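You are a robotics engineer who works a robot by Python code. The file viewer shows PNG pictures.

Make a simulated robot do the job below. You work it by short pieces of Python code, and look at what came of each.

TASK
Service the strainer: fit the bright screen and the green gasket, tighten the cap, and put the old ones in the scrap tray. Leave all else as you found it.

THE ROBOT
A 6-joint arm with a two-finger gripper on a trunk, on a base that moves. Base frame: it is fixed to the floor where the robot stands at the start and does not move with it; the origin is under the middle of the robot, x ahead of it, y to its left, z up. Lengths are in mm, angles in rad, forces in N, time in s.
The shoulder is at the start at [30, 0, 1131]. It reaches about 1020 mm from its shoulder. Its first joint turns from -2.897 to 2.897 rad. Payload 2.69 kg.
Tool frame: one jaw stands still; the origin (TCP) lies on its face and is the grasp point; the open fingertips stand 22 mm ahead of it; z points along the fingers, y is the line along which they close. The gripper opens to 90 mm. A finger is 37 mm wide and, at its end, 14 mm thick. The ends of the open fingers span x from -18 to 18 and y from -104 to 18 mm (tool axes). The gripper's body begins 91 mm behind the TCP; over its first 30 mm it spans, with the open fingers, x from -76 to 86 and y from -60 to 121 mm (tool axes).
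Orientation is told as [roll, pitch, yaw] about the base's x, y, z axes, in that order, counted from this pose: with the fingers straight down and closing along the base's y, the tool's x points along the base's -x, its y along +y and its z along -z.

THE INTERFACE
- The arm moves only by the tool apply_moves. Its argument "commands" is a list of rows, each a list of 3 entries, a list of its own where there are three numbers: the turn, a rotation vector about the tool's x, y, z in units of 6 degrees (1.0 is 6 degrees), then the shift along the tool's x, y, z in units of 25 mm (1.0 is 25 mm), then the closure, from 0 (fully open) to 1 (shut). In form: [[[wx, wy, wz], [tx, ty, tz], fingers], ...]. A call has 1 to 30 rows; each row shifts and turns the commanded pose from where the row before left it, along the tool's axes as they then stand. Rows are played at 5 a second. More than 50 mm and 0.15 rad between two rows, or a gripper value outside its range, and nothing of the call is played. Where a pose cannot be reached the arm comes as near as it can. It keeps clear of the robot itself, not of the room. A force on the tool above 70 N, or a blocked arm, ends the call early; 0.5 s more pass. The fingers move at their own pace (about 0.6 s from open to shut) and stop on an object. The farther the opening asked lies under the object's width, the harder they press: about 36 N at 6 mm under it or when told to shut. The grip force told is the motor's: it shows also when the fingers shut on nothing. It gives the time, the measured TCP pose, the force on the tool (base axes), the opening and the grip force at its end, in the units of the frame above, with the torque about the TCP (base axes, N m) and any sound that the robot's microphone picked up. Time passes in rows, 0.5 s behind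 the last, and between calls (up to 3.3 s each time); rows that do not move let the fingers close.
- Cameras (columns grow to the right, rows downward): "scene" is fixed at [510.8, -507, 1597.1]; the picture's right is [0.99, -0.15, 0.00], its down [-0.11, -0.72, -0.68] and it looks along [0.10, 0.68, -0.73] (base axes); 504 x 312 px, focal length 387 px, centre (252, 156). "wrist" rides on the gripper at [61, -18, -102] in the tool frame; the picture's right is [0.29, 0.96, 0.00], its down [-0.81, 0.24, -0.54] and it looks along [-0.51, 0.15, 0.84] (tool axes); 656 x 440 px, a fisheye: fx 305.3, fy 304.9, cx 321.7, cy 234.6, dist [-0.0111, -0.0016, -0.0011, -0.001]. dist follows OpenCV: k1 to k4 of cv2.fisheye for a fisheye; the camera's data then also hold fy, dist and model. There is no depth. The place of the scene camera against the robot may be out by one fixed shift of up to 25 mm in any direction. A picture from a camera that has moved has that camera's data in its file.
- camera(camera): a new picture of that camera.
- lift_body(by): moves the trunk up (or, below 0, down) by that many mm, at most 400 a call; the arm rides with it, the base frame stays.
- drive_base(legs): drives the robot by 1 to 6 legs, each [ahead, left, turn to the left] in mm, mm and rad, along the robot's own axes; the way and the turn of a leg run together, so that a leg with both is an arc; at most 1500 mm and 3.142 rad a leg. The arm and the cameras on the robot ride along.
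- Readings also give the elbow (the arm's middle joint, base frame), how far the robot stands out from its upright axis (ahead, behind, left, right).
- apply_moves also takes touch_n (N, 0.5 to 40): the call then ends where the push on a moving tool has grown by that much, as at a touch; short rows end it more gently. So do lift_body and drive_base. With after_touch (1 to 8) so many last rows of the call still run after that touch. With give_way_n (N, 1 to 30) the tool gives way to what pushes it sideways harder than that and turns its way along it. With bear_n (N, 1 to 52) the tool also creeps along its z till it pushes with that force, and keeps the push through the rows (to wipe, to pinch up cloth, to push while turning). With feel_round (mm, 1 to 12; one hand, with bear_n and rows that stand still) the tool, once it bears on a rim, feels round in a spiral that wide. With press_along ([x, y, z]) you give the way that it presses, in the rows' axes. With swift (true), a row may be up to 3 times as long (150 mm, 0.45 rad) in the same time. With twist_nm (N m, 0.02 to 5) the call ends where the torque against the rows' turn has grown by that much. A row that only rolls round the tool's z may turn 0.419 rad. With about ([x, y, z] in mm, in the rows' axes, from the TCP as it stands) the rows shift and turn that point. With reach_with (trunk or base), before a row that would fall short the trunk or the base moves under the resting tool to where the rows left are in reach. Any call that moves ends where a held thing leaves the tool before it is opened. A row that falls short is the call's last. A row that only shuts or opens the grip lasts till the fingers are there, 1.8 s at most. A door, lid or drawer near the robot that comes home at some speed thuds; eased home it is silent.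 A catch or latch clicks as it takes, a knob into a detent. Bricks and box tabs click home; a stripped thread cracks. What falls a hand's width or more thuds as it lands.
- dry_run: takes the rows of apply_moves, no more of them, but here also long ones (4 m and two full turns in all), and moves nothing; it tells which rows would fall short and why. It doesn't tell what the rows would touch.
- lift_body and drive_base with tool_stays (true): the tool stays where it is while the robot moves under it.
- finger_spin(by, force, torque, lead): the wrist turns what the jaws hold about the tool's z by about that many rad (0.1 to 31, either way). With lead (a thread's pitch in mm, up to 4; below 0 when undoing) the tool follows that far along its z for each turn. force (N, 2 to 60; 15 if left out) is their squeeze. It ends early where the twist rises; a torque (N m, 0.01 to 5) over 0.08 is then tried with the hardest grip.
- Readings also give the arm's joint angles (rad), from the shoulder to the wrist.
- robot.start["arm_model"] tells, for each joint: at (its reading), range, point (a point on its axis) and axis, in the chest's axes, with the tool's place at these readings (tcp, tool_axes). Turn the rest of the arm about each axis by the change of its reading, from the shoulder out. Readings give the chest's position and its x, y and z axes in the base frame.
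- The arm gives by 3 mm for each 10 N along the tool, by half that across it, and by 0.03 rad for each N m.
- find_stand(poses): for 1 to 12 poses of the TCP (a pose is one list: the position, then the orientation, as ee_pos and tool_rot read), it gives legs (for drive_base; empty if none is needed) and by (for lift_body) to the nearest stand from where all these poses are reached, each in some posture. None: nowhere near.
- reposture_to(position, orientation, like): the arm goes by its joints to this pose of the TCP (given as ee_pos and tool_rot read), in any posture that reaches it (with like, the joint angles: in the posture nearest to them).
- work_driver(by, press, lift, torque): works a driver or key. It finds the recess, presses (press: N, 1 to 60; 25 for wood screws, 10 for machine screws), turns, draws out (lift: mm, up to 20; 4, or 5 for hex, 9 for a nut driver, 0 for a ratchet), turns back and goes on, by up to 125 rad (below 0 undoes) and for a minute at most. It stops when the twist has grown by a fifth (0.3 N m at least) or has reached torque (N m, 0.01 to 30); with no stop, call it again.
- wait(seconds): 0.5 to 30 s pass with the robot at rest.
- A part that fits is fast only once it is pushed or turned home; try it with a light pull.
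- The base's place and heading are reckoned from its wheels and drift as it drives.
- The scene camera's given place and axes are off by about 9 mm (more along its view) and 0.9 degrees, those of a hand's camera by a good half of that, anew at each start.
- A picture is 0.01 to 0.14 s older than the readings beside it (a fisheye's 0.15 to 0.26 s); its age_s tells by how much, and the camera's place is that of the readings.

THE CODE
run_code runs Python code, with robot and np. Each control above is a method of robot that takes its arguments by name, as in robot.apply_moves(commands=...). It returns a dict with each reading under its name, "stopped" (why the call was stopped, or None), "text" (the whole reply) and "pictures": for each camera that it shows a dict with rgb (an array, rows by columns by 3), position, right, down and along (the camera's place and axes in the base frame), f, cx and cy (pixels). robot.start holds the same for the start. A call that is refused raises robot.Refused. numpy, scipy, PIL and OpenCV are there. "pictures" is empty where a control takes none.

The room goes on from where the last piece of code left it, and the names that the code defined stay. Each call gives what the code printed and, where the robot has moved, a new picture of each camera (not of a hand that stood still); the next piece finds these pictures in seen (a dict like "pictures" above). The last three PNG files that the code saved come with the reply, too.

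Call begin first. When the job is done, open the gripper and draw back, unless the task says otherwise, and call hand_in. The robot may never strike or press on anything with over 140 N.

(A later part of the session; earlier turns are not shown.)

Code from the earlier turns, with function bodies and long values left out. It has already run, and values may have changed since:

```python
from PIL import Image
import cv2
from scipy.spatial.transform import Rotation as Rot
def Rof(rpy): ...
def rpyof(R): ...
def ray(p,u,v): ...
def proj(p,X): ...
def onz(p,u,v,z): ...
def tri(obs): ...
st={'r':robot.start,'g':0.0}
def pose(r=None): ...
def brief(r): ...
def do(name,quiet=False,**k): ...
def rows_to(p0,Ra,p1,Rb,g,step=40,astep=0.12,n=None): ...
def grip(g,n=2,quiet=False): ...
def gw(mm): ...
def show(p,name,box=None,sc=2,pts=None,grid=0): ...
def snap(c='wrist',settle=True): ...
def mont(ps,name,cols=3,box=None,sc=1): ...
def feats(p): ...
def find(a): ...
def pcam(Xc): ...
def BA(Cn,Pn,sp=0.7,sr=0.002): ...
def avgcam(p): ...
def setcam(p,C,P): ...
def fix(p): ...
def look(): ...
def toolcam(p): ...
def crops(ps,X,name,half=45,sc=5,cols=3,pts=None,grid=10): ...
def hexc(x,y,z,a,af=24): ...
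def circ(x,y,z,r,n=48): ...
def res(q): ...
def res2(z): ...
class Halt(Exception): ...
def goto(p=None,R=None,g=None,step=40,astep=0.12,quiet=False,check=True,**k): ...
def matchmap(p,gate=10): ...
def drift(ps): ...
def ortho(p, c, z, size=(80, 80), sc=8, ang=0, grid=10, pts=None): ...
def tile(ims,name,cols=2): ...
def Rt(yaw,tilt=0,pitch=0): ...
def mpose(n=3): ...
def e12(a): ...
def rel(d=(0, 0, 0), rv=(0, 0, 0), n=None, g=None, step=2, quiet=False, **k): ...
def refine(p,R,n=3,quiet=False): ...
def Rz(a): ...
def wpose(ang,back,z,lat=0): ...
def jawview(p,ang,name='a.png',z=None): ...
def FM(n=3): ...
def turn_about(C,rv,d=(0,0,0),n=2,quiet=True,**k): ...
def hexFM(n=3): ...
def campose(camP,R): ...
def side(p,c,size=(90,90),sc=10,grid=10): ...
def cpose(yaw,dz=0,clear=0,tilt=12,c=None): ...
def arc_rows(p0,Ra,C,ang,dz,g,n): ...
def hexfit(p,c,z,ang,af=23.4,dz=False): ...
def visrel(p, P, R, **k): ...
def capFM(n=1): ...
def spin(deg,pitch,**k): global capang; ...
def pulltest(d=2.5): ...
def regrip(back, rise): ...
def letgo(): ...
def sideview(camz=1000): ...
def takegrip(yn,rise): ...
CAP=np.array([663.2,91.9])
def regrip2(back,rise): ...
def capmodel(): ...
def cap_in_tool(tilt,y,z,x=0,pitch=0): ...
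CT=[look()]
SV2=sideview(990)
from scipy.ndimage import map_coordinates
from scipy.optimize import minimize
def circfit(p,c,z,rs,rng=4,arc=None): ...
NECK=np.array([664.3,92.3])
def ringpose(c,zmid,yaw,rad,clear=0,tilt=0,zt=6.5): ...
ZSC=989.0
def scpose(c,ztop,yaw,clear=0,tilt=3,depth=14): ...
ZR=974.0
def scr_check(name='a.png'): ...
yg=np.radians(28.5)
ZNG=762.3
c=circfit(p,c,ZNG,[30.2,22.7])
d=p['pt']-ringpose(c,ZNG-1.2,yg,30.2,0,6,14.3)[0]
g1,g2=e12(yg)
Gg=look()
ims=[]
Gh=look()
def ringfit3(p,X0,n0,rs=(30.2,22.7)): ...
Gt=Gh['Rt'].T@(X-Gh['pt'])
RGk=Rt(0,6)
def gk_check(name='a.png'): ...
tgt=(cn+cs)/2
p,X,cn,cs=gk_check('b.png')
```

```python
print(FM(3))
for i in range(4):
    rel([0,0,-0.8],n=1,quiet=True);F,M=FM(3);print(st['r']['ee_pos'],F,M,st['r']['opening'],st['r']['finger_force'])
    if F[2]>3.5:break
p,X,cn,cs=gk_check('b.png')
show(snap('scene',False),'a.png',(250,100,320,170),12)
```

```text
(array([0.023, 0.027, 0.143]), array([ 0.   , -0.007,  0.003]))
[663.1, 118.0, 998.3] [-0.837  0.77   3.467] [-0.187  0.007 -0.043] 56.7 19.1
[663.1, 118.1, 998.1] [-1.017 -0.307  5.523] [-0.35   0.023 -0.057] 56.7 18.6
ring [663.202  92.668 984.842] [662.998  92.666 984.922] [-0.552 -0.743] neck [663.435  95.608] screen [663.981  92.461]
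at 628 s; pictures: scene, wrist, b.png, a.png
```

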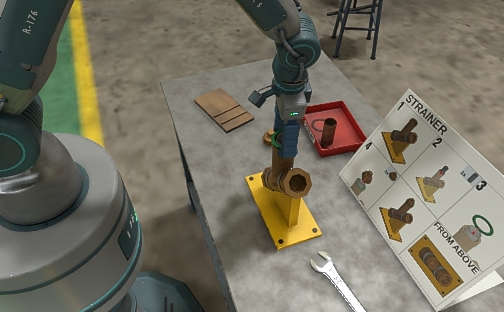

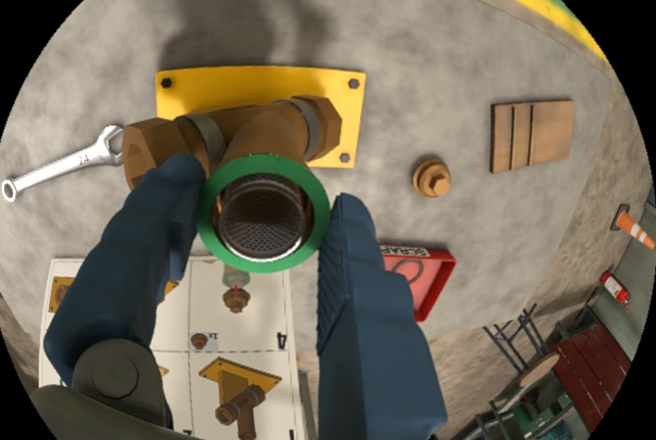

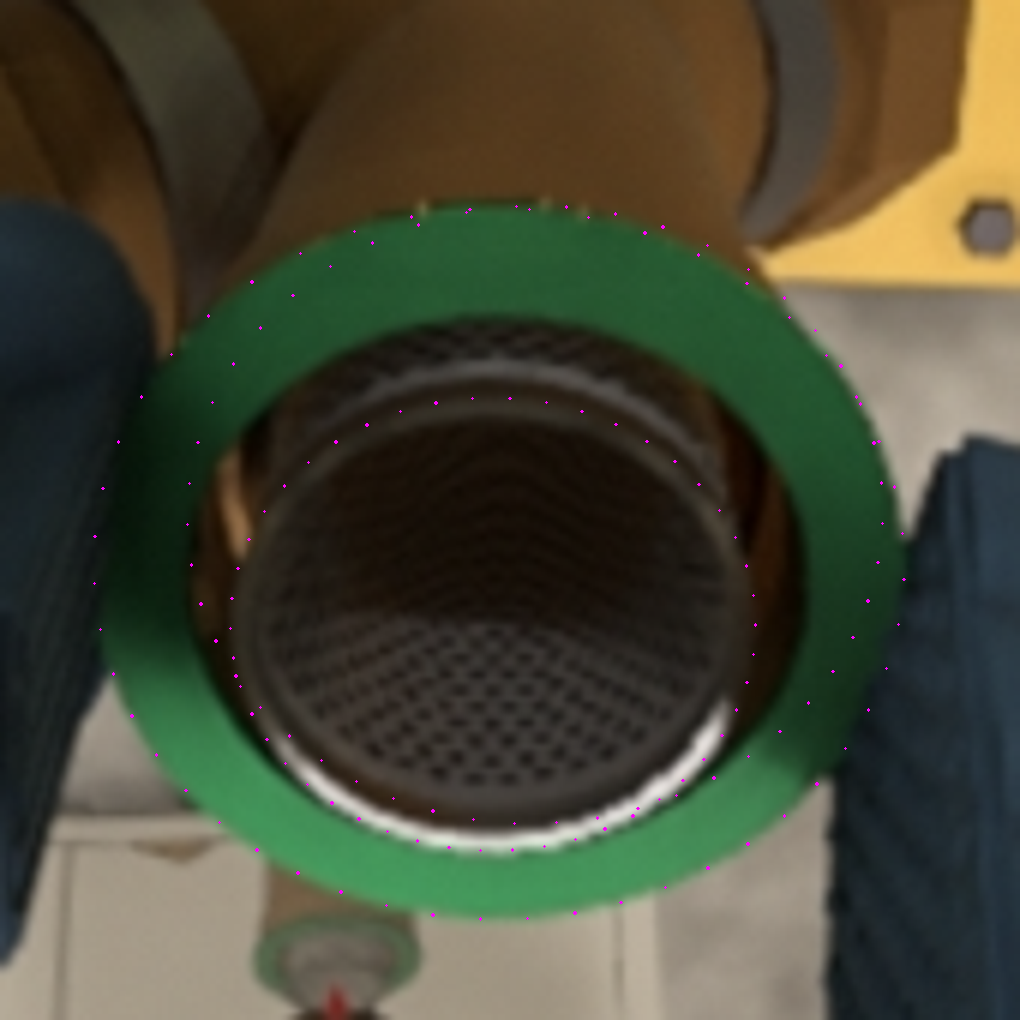

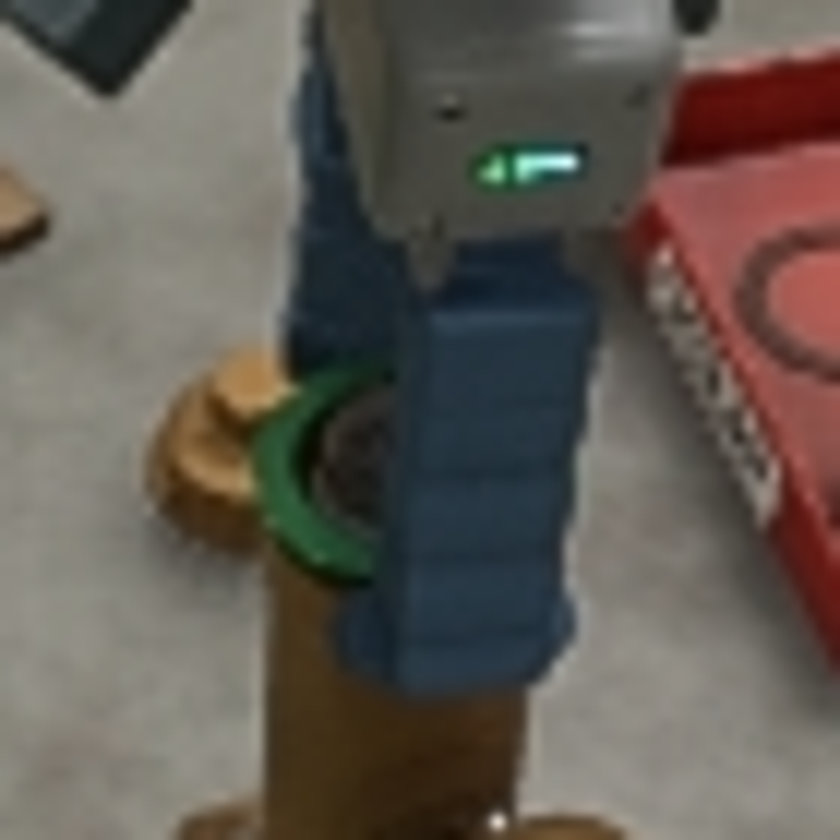

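```python
rel([0,0,3],n=2,quiet=True)
rel([0.5,-1.4,0],n=2,quiet=True)
r=rel([0,0,-13],step=1,touch_n=3);print(FM(3))
p,X,cn,cs=gk_check('b.png')
```

```text
t 632.2 pos [662.4, 116.8, 990.3] rot [0.164, 0.023, 0.003] F [-0.3, 0.6, 0.7] M [0.0, 0.0, 0.0] open 56.7 ff 18.8 stop stopped in row 9: the force on the tool changed by as much as was asked; the commanded pose now lies on the row's line, as far along as the tool got
    joints allow a turn about the tool's z of: [2.967, -2.967] | stopped in row 9: the force on the tool changed by as much as was asked; the commanded pose now lies on the row's line, as far along as the tool got
(array([-0.037,  0.35 ,  1.187]), array([-0.017, -0.02 , -0.003]))
ring [662.67   90.831 977.32 ] [662.51   90.822 977.239] [-0.178 -1.189] neck [662.01   93.657] screen [662.827  92.524]
at 634 s; pictures: scene, wrist, b.png
```

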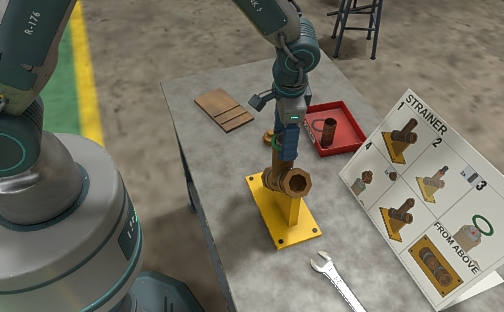

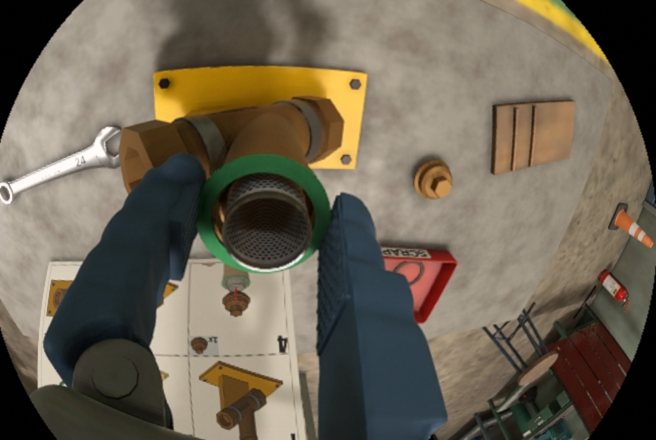

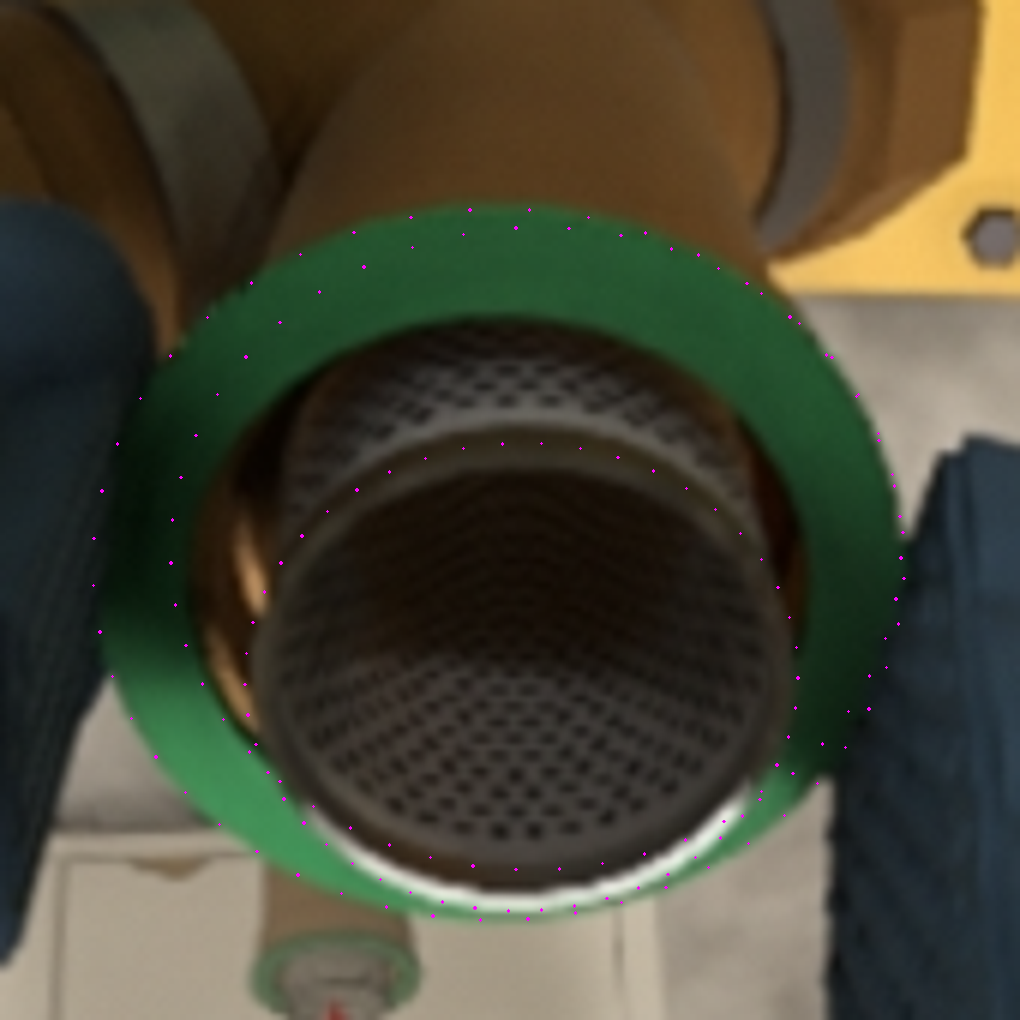

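```python
rel([0.2,1.6,0.2],n=3,quiet=True);print(FM(2))
p,X,cn,cs=gk_check('a.png')
```

```text
(array([0.195, 0.165, 0.015]), array([0.005, 0.005, 0.015]))
ring [663.975  91.466 978.289] [663.829  91.445 978.199] [-0.361 -0.89 ] neck [663.175  94.143] screen [664.325  92.529]
at 636 s; pictures: scene, wrist, a.png
```

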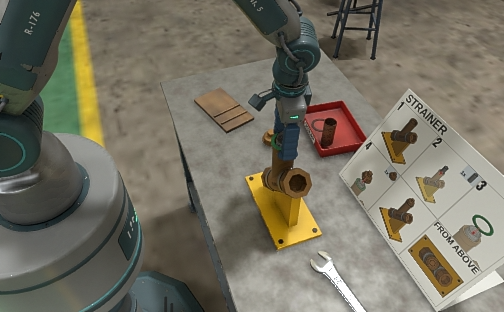

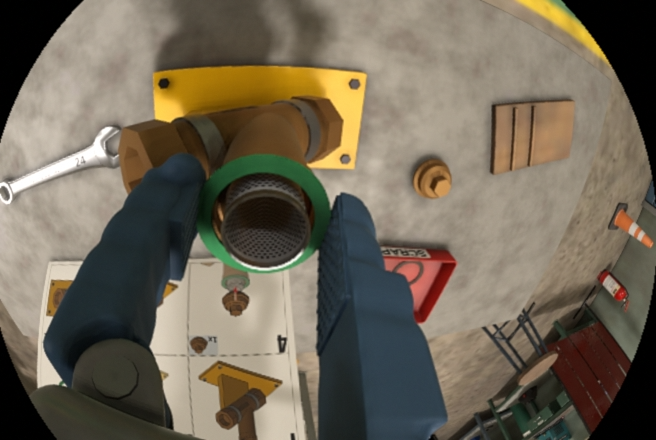

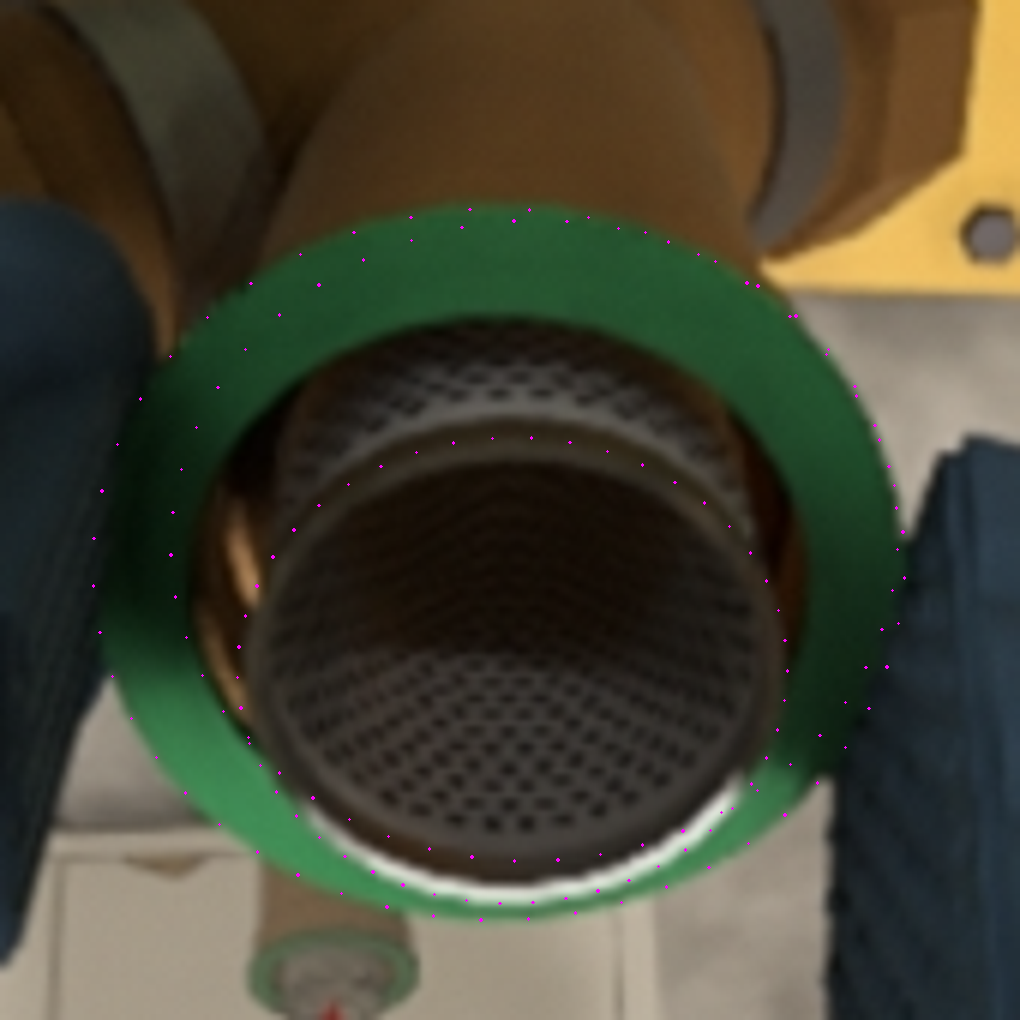

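```python
rel([0.1,1.1,-0.6],n=3,quiet=True);print(FM(2))
p,X,cn,cs=gk_check('a.png')
rel([0,0,0],n=4,g=gw(65),quiet=True)
rel([0,3.5,0],n=3,quiet=True)
rel([0,0,35],step=4,quiet=True)
GV=[]
for yaw in (0,-1.5):
    R=Rt(yaw);goto(np.r_[NECK,977]-R@np.array([66,-22,75]),R,g=0,quiet=True);GV.append(look())
for q in GV:
    X,tl=ringfit3(q,np.r_[NECK,977],[0,0]);print(X,tl,circfit(q,NECK,977,[30.2]),circfit(q,NECK,ZSC,[19,17.7],rng=3))
tile([ortho(q,NECK,977,(80,80),9,0) for q in GV],'b.png')
SV4=sideview(990)
tile([side(SV2,np.r_[CAP,980],sc=8),side(SV4,np.r_[CAP,980],sc=8)],'c.png')
```

```text
(array([-0.975, -1.565,  0.39 ]), array([-0.06 ,  0.015, -0.03 ]))
ring [663.756  92.236 977.995] [663.661  92.254 977.829] [-0.499 -0.675] neck [662.655  94.644] screen [663.819  92.761]
[663.405  92.303 978.532] [-1.088  1.571] [663.37   92.234] [662.98   92.984]
[666.026  89.969 978.095] [-0.687  3.249] [665.696  89.899] [665.26   90.869]
at 655 s; pictures: scene, wrist, a.png, b.png, c.png
```

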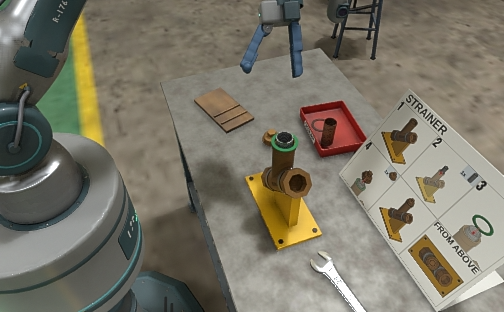

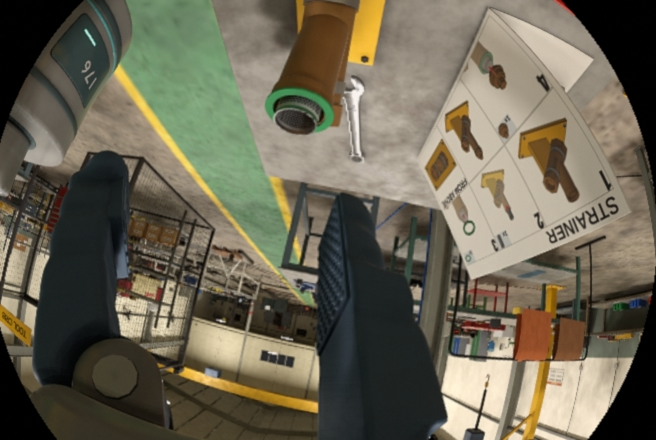

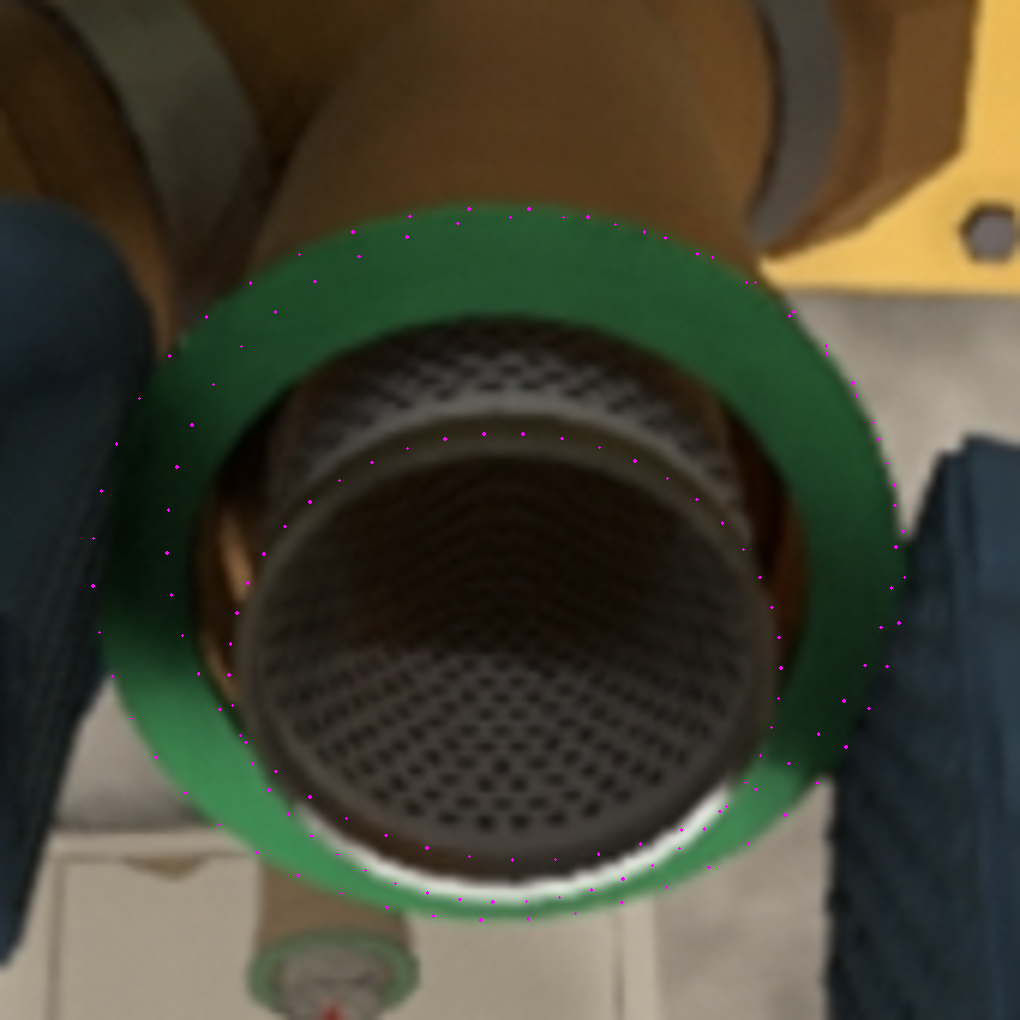

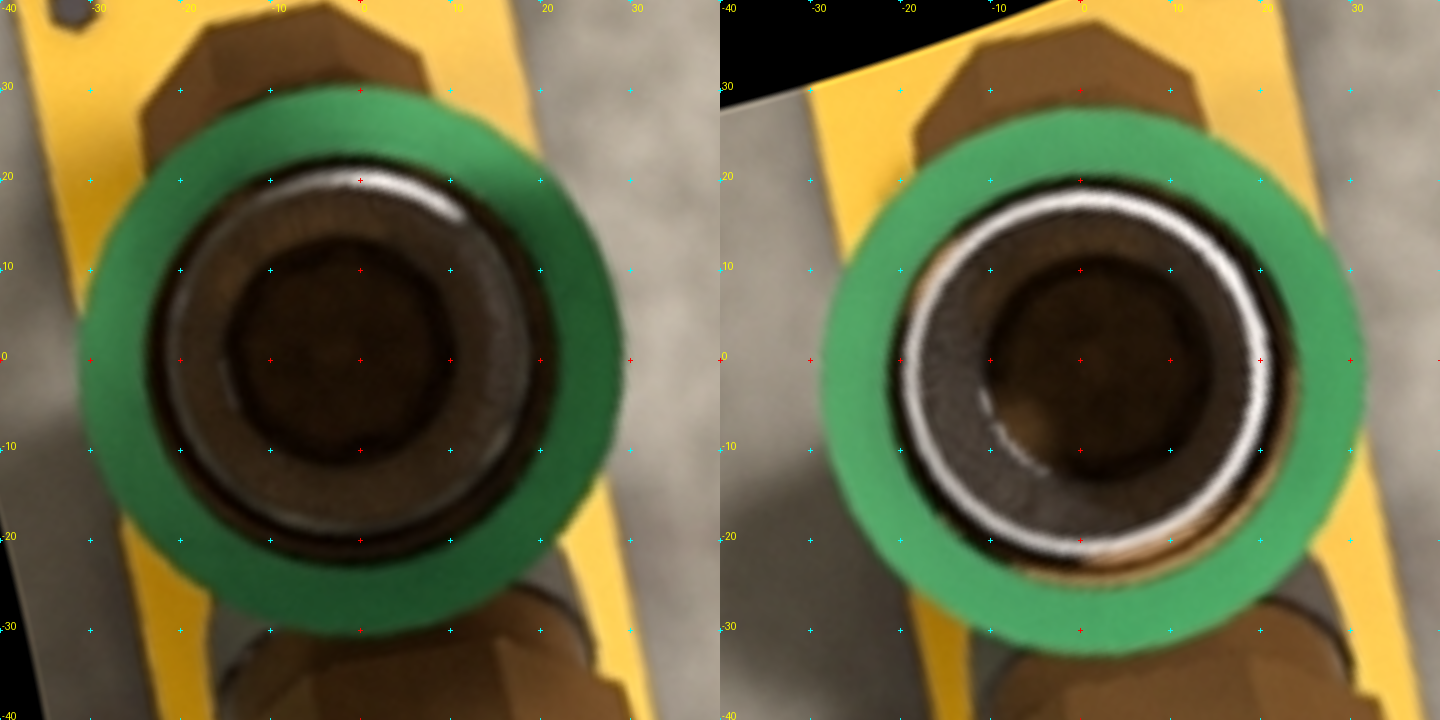

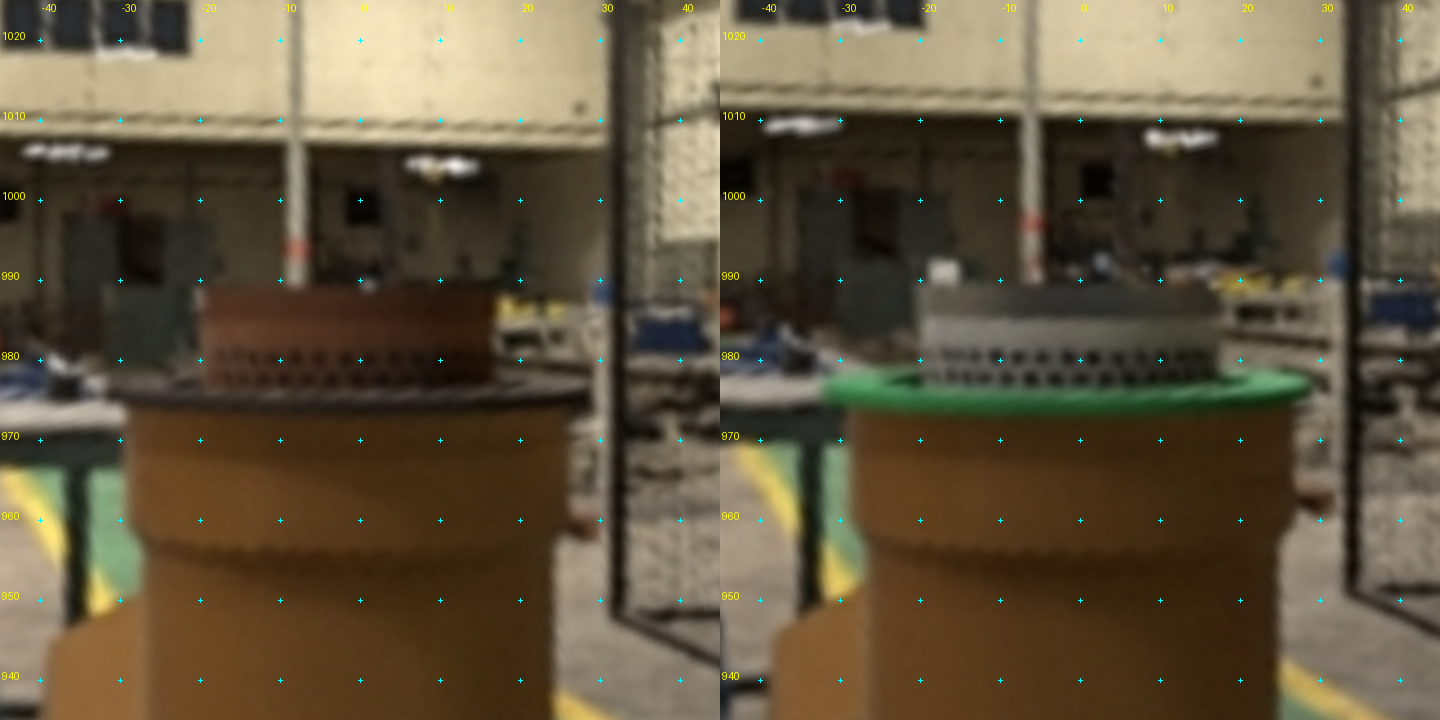

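```python
CPT=np.array([686.5,324.5]);ZCT=784.5
def cpose2(c,ztop,yaw,clear=0,tilt=2,gap=0.7):
    R=Rt(yaw,tilt);a1,a2=e12(yaw)
    return np.r_[c[:2],ztop]+a2*(11.7+clear)-R[:,2]*(22-13.3+gap),R
goto([680,300,1090],Rt(0,2),g=gw(40),astep=0.14,quiet=True)
P,R=cpose2(CPT,ZCT+60,0,3);goto(P,R,quiet=True);pa=look()
P,R=cpose2(CPT,ZCT+22,0,3);goto(P,R,g=gw(33),step=10,quiet=True);p=look()
for q in (CT[0],pa,p):
    print(circfit(q,CPT,ZCT-31,[28.7],arc=(np.radians(100),np.radians(260))),circfit(q,CPT,ZCT-13.3,[19.5],arc=(np.radians(110),np.radians(250))),hexfit(q,CPT,ZCT,0))
tile([ortho(q,CPT,ZCT,(70,70),8,0,pts=hexc(*CPT,ZCT,0,23.4)) for q in (CT[0],pa,p)],'a.png',3)
```

```text
[684.276 324.606] [683.782 324.499] (array([683.301, 324.51 ]), np.float64(-0.03017380136317031))
[684.08  324.917] [683.935 324.766] (array([683.829, 325.494]), np.float64(0.0727464463347131))
[683.901 325.167] [683.472 325.159] (array([684.669, 325.044]), np.float64(0.03642593466899132))
at 663 s; pictures: scene, wrist, a.png
```

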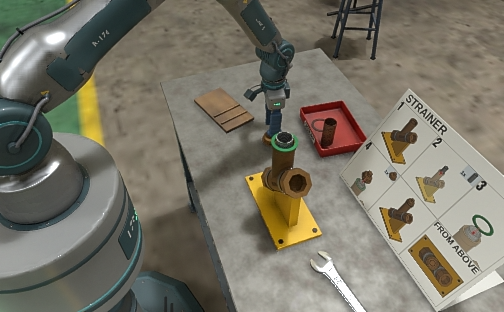

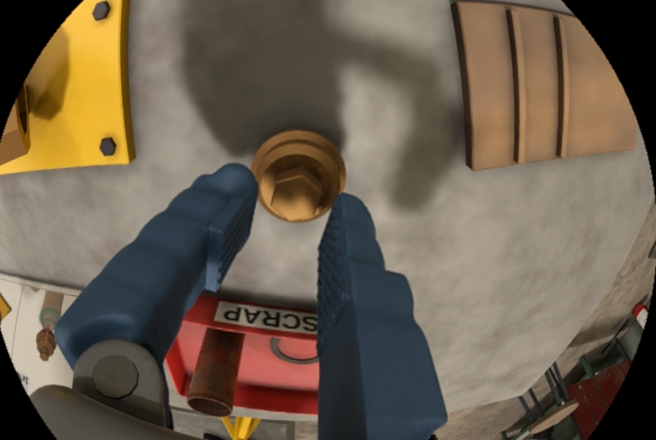

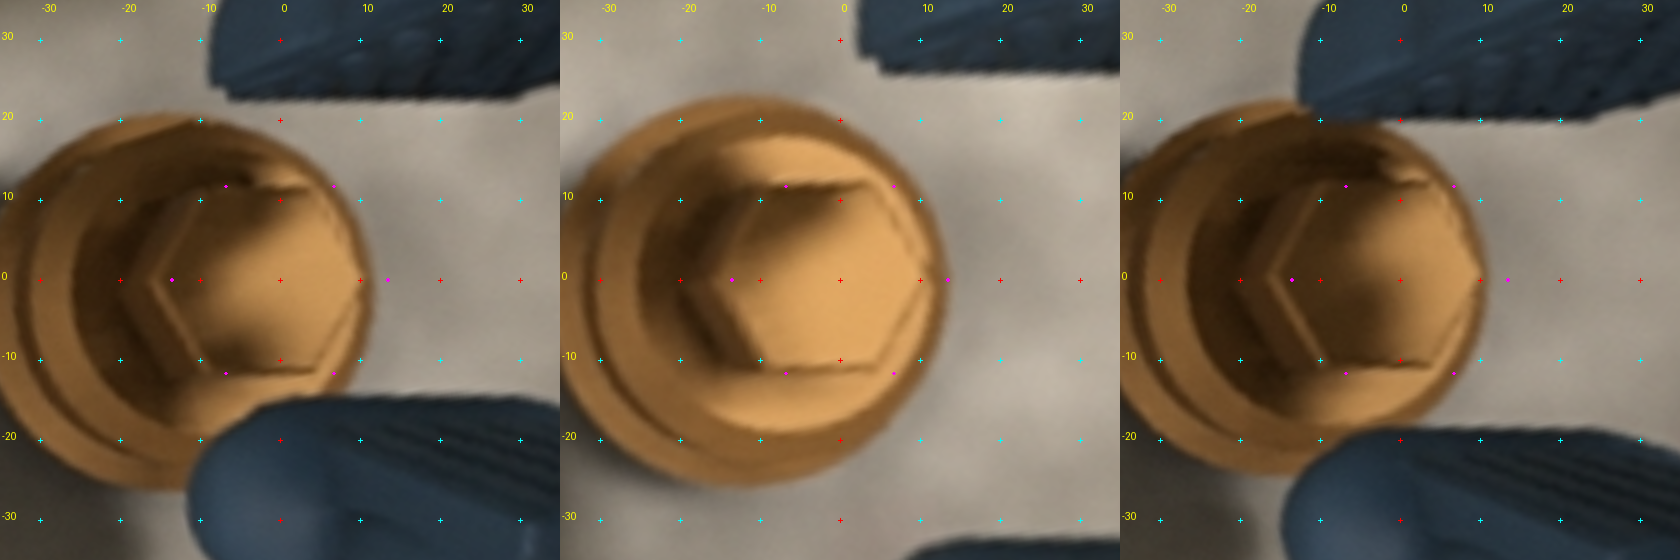

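```python
CPT=np.array([684.1,325.1])
P,R=cpose2(CPT,ZCT+4,0,2);r=visrel(p,P,R,step=3,touch_n=3,quiet=True)
r=rel([0,0,-9],step=1,touch_n=2.5)
p=look();zs=p['pt'][2]-22;ZCT=zs+13.3;print('shoulder',zs)
c=(circfit(p,CPT,ZCT-31,[28.7],arc=(np.radians(110),np.radians(250)))+circfit(p,CPT,ZCT-13.3,[19.5],arc=(np.radians(130),np.radians(230))))/2
d=p['pt']-cpose2(c,ZCT,0,0)[0];print(c,d)
rel([-d[0],-d[1]+0.3,0.7],n=3,g=gw(28),quiet=True)
grip(gw(24),2,quiet=True);grip(1,3)
Kg=look()
rel([0,0,25],step=4);print(FM(1))
Kh=look()
ims=[]
for q in (Kg,Kh):
    o,Rl=cap_in_tool(2,-11.7,8.3)
    q=toolcam(q);show(q,'a.png',(235,130,365,265),7,proj(q,capmodel()@Rl.T+o));ims.append(Image.open('a.png').copy())
tile(ims,'a.png',2)
```

```text
t 667.3 pos [683.8, 339.4, 792.3] rot [0.031, -0.003, 0.002] F [0.6, 0.0, 0.1] M [0.04, -0.02, 0.01] open 33.3 ff 0.1 stop stopped in row 9: the force on the tool changed by as much as was asked; the commanded pose now lies on the row's line, as far along as the tool got
    joints allow a turn about the tool's z of: [2.443, -3.491] | stopped in row 9: the force on the tool changed by as much as was asked; the commanded pose now lies on the row's line, as far along as the tool got
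shoulder 769.8938302648276
[683.966 325.793] [-0.047  2.161 -0.694]
t 670.8 pos [686.0, 337.9, 791.8] rot [0.032, 0.0, 0.004] F [-0.2, -0.3, 0.4] M [0.0, 0.01, 0.0] open 23.0 ff 36.7 stop None
    mean force: [0.1, -0.21, -0.09] | joints allow a turn about the tool's z of: [2.443, -3.491]
t 673.1 pos [684.7, 336.0, 816.0] rot [0.032, 0.0, 0.004] F [-0.2, -0.3, -0.9] M [0.01, -0.05, 0.0] open 23.0 ff 35.7 stop None
    joints allow a turn about the tool's z of: [2.443, -3.491]
(array([ 0.04, -0.46, -2.17]), array([ 0.03,  0.03, -0.02]))
at 674 s; pictures: scene, wrist, a.png
```

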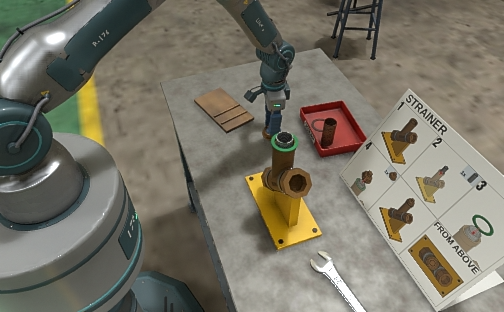

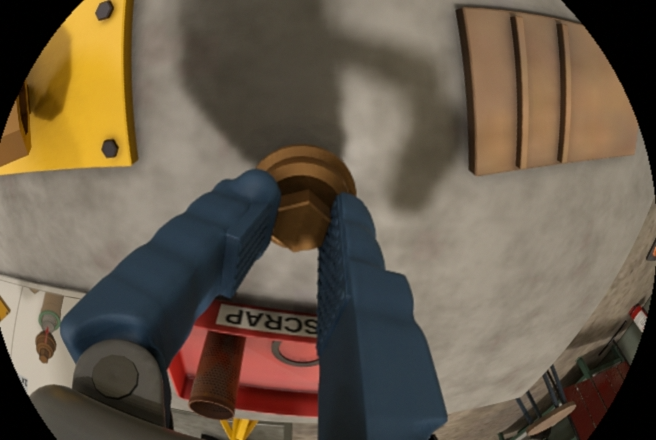

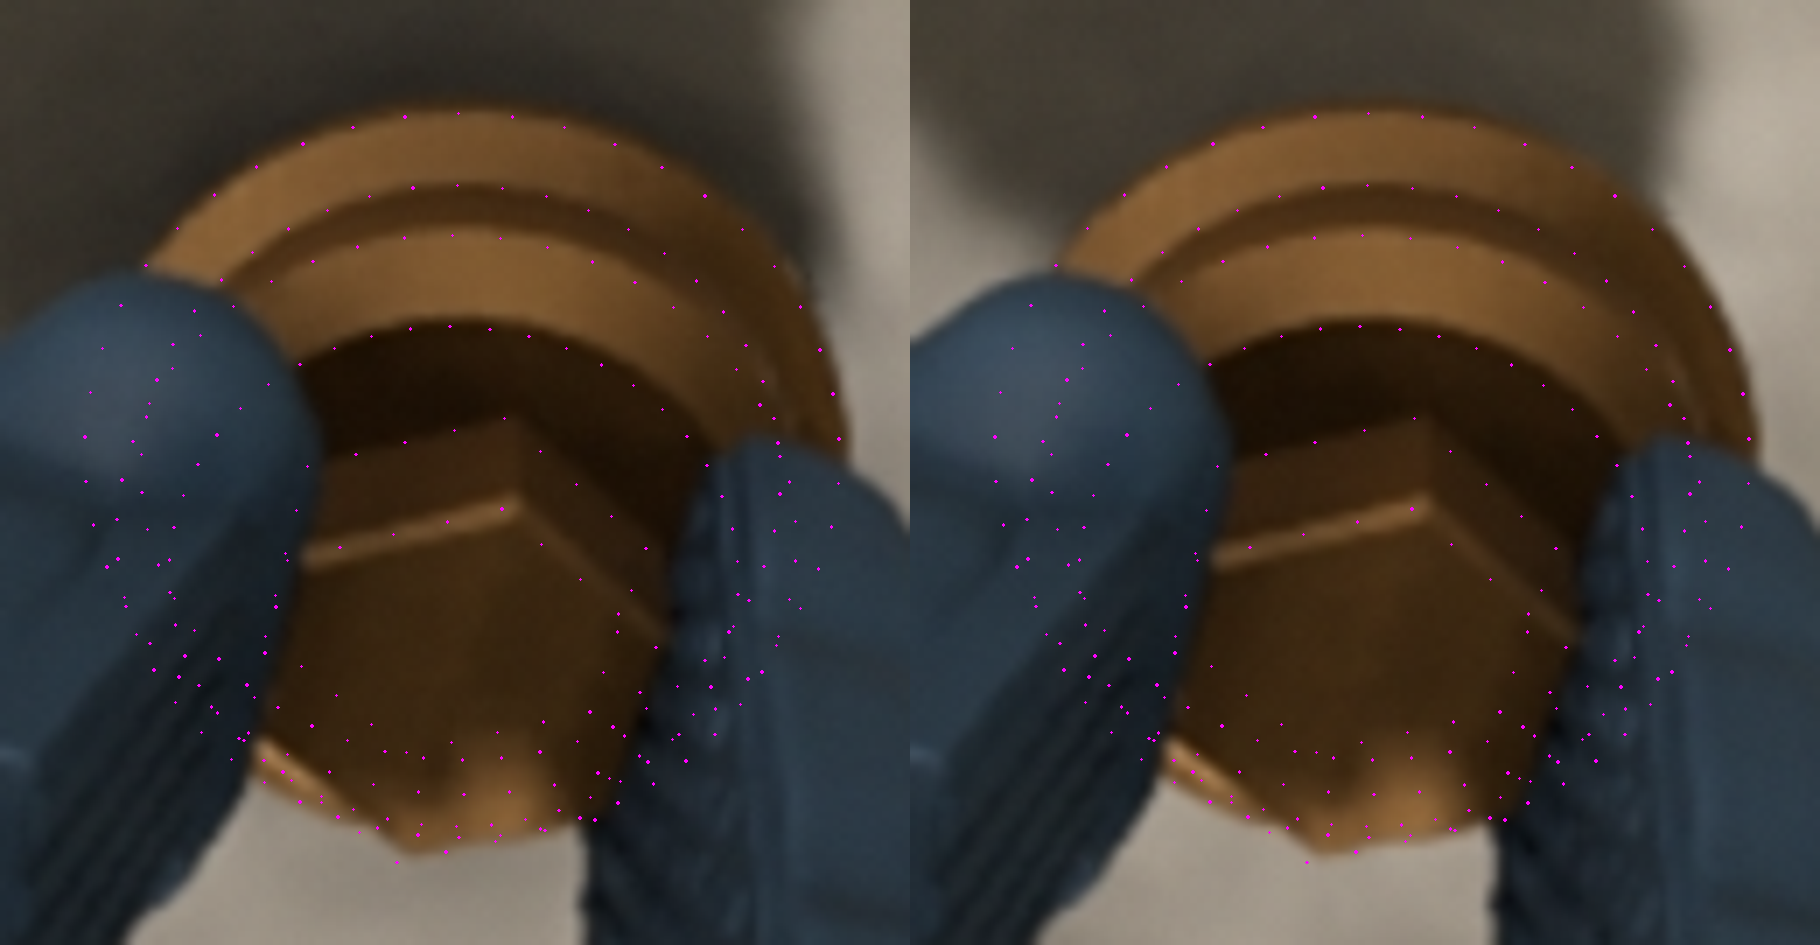

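```python
Kt=np.array([0.3,-10.9,8.3])
def cappose(c,ztop,yaw,tilt=2):
    R=Rt(yaw,tilt);return np.r_[c[:2],ztop]-R@Kt,R
rel([0,0,280],step=35,quiet=True)
y1=np.radians(158)
goto([670,180,1095],Rt(1.3,2),quiet=True)
P,R=cappose(NECK,1075,y1);goto(P,R,quiet=True)
P,R=cappose(NECK,1050,y1);goto(P,R,step=8,quiet=True)
def greenarc(p,c,z,yaw,half=50,rs=(30.2,22.7)):
    g=cv2.GaussianBlur(p['rgb'].astype(np.float32),(0,0),0.7);gg=g[...,1]-(g[...,0]+g[...,2])/2
    t=yaw+np.pi+np.radians(np.linspace(-half,half,60));N=np.stack([np.cos(t),np.sin(t),0*t],1)
    def score(q):
        tot=0
        for r_,sg in zip(rs,(1,-1)):
            A=np.r_[q,z]+r_*N;a=proj(p,A+0.6*N);b=proj(p,A-0.6*N)
            tot+=np.sqrt(np.maximum(sg*(map_coordinates(gg,[b[:,1],b[:,0]],order=1)-map_coordinates(gg,[a[:,1],a[:,0]],order=1)),0)+1).sum()
        return -tot
    c0=sorted((score(np.array([c[0]+dx,c[1]+dy])),(c[0]+dx,c[1]+dy)) for dx in np.arange(-4,4.1,1) for dy in np.arange(-4,4.1,1))[0][1]
    return minimize(score,c0,method='Nelder-Mead',options=dict(xatol=0.02,fatol=1e-3,initial_simplex=np.vstack([c0,c0+0.5*np.eye(2)]))).x
def cap_check(name='a.png',half=70,rs=(30.2,22.7)):
    p=look();yaw=st['r']['tool_rot'][2];K=p['pt']+p['Rt']@Kt;ax=p['Rt']@Rt(0,2).T@np.array([0,0,1.])
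    foot=K-42.6*ax
    cg=greenarc(p,NECK,977.0,yaw,half,rs);cn=cg+[-0.4,0.8]
    print('hex top',K,'foot',foot,'neck',cn,'foot-neck',foot[:2]-cn,'axis deg',np.degrees(ax[:2]))
    show(p,name,(225,95,375,265),6,proj(p,np.vstack([circ(*cg,977,30.2),circ(*cg,977,22.7),circ(*(K-31*ax),28.7)])))
    return p,K,foot,cn,ax
p,K,foot,cn,ax=cap_check()
```

```text
hex top [ 663.75    94.215 1049.538] foot [ 663.813   94.44  1006.939] neck [664.309  90.738] foot-neck [-0.496  3.702] axis deg [-0.085 -0.303]
at 685 s; pictures: scene, wrist, a.png
```

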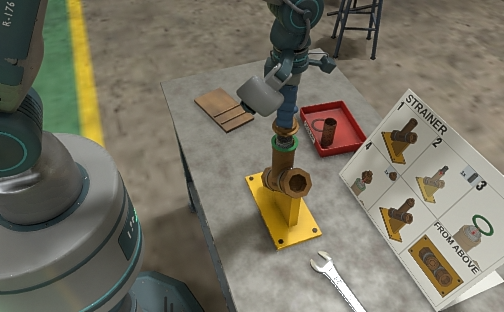

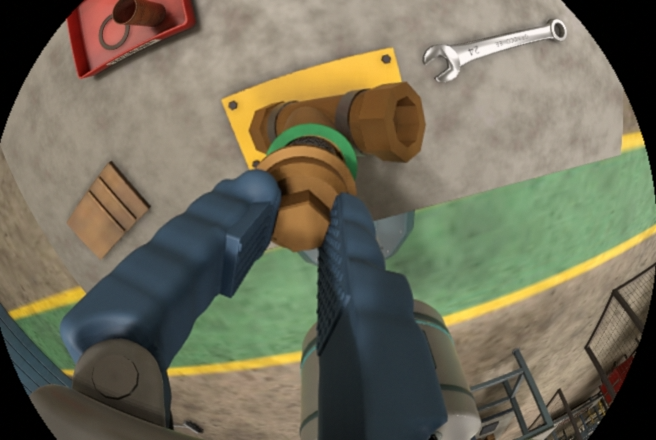

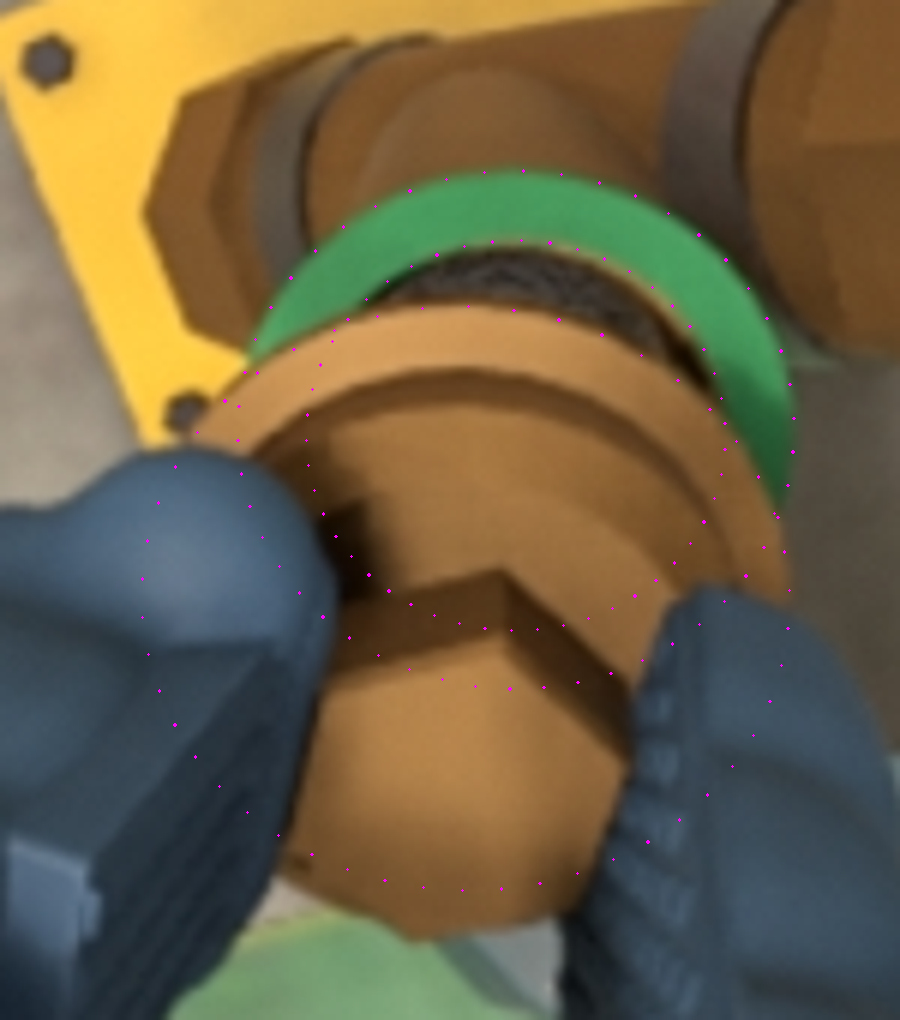

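```python
turn_about(foot,np.cross(ax,[0,0,1]),d=np.r_[cn-foot[:2],-13],n=5)
p,K,foot,cn,ax=cap_check('a.png',60)
if np.linalg.norm(cn-foot[:2])>0.5:
    rel(np.r_[cn-foot[:2],0],n=2,quiet=True);p,K,foot,cn,ax=cap_check('a.png',60)
```

```text
hex top [ 664.27    90.432 1035.779] foot [664.502  90.175 993.181] neck [663.785  90.451] foot-neck [ 0.717 -0.276] axis deg [-0.313  0.345]
hex top [ 664.254   90.487 1035.78 ] foot [664.487  90.231 993.181] neck [663.759  90.449] foot-neck [ 0.728 -0.217] axis deg [-0.314  0.344]
at 688 s; pictures: scene, wrist, a.png
```

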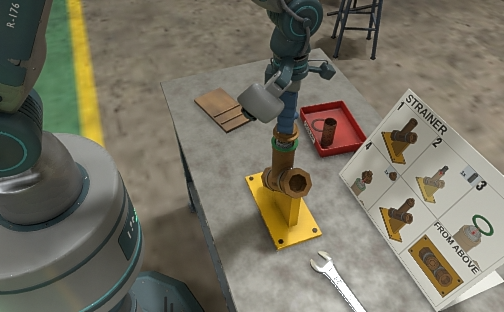

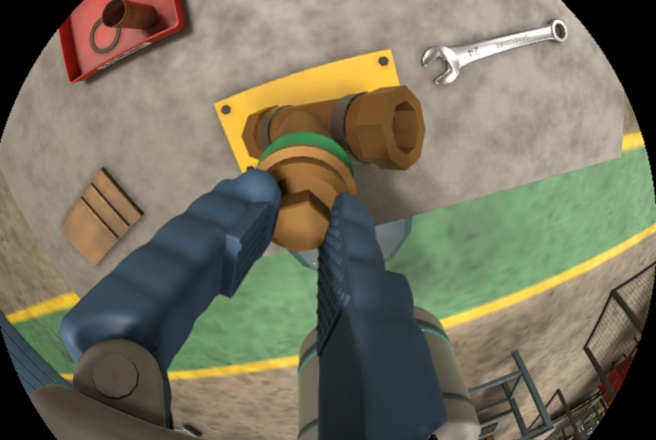

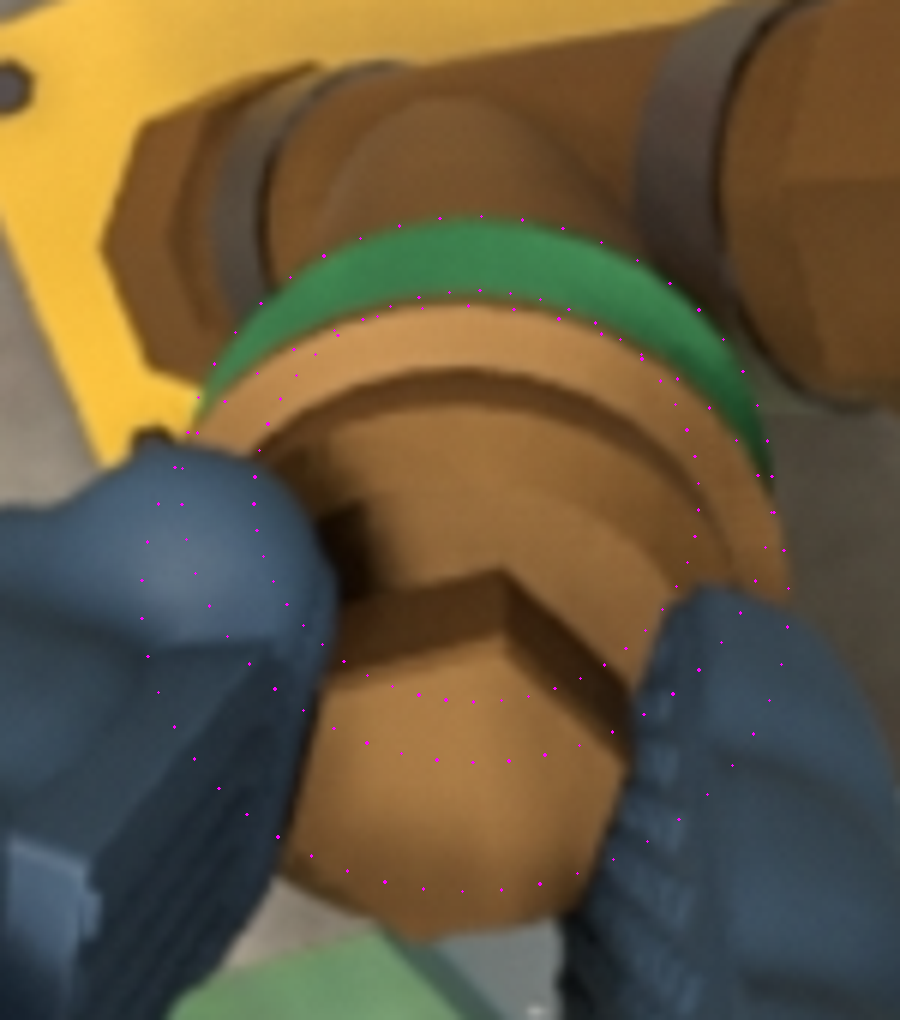

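```python
r=rel([0,0,-25],step=1.2,touch_n=4)
C3=np.r_[NECK,1000];print(capFM(3))
p,K,foot,cn,ax=cap_check('a.png',50,rs=(30.2,))
show(snap('scene',False),'b.png',(250,100,320,170),12)
```

```text
t 691.6 pos [659.5, 81.6, 1026.7] rot [0.042, 0.009, 2.76] F [-0.4, 2.9, -2.0] M [-0.1, -0.01, -0.01] open 23.0 ff 36.2 stop stopped in row 18: the force on the tool changed by as much as was asked; the commanded pose now lies on the row's line, as far along as the tool got
    joints allow a turn about the tool's z of: [5.411, -0.349] | stopped in row 18: the force on the tool changed by as much as was asked; the commanded pose now lies on the row's line, as far along as the tool got
(array([ 0.053,  2.047, -2.203]), array([-0.131,  0.024, -0.006]))
hex top [ 663.549   90.988 1017.464] foot [663.851  90.701 974.866] neck [663.986  91.528] foot-neck [-0.135 -0.827] axis deg [-0.407  0.386]
at 694 s; pictures: scene, wrist, a.png, b.png
```

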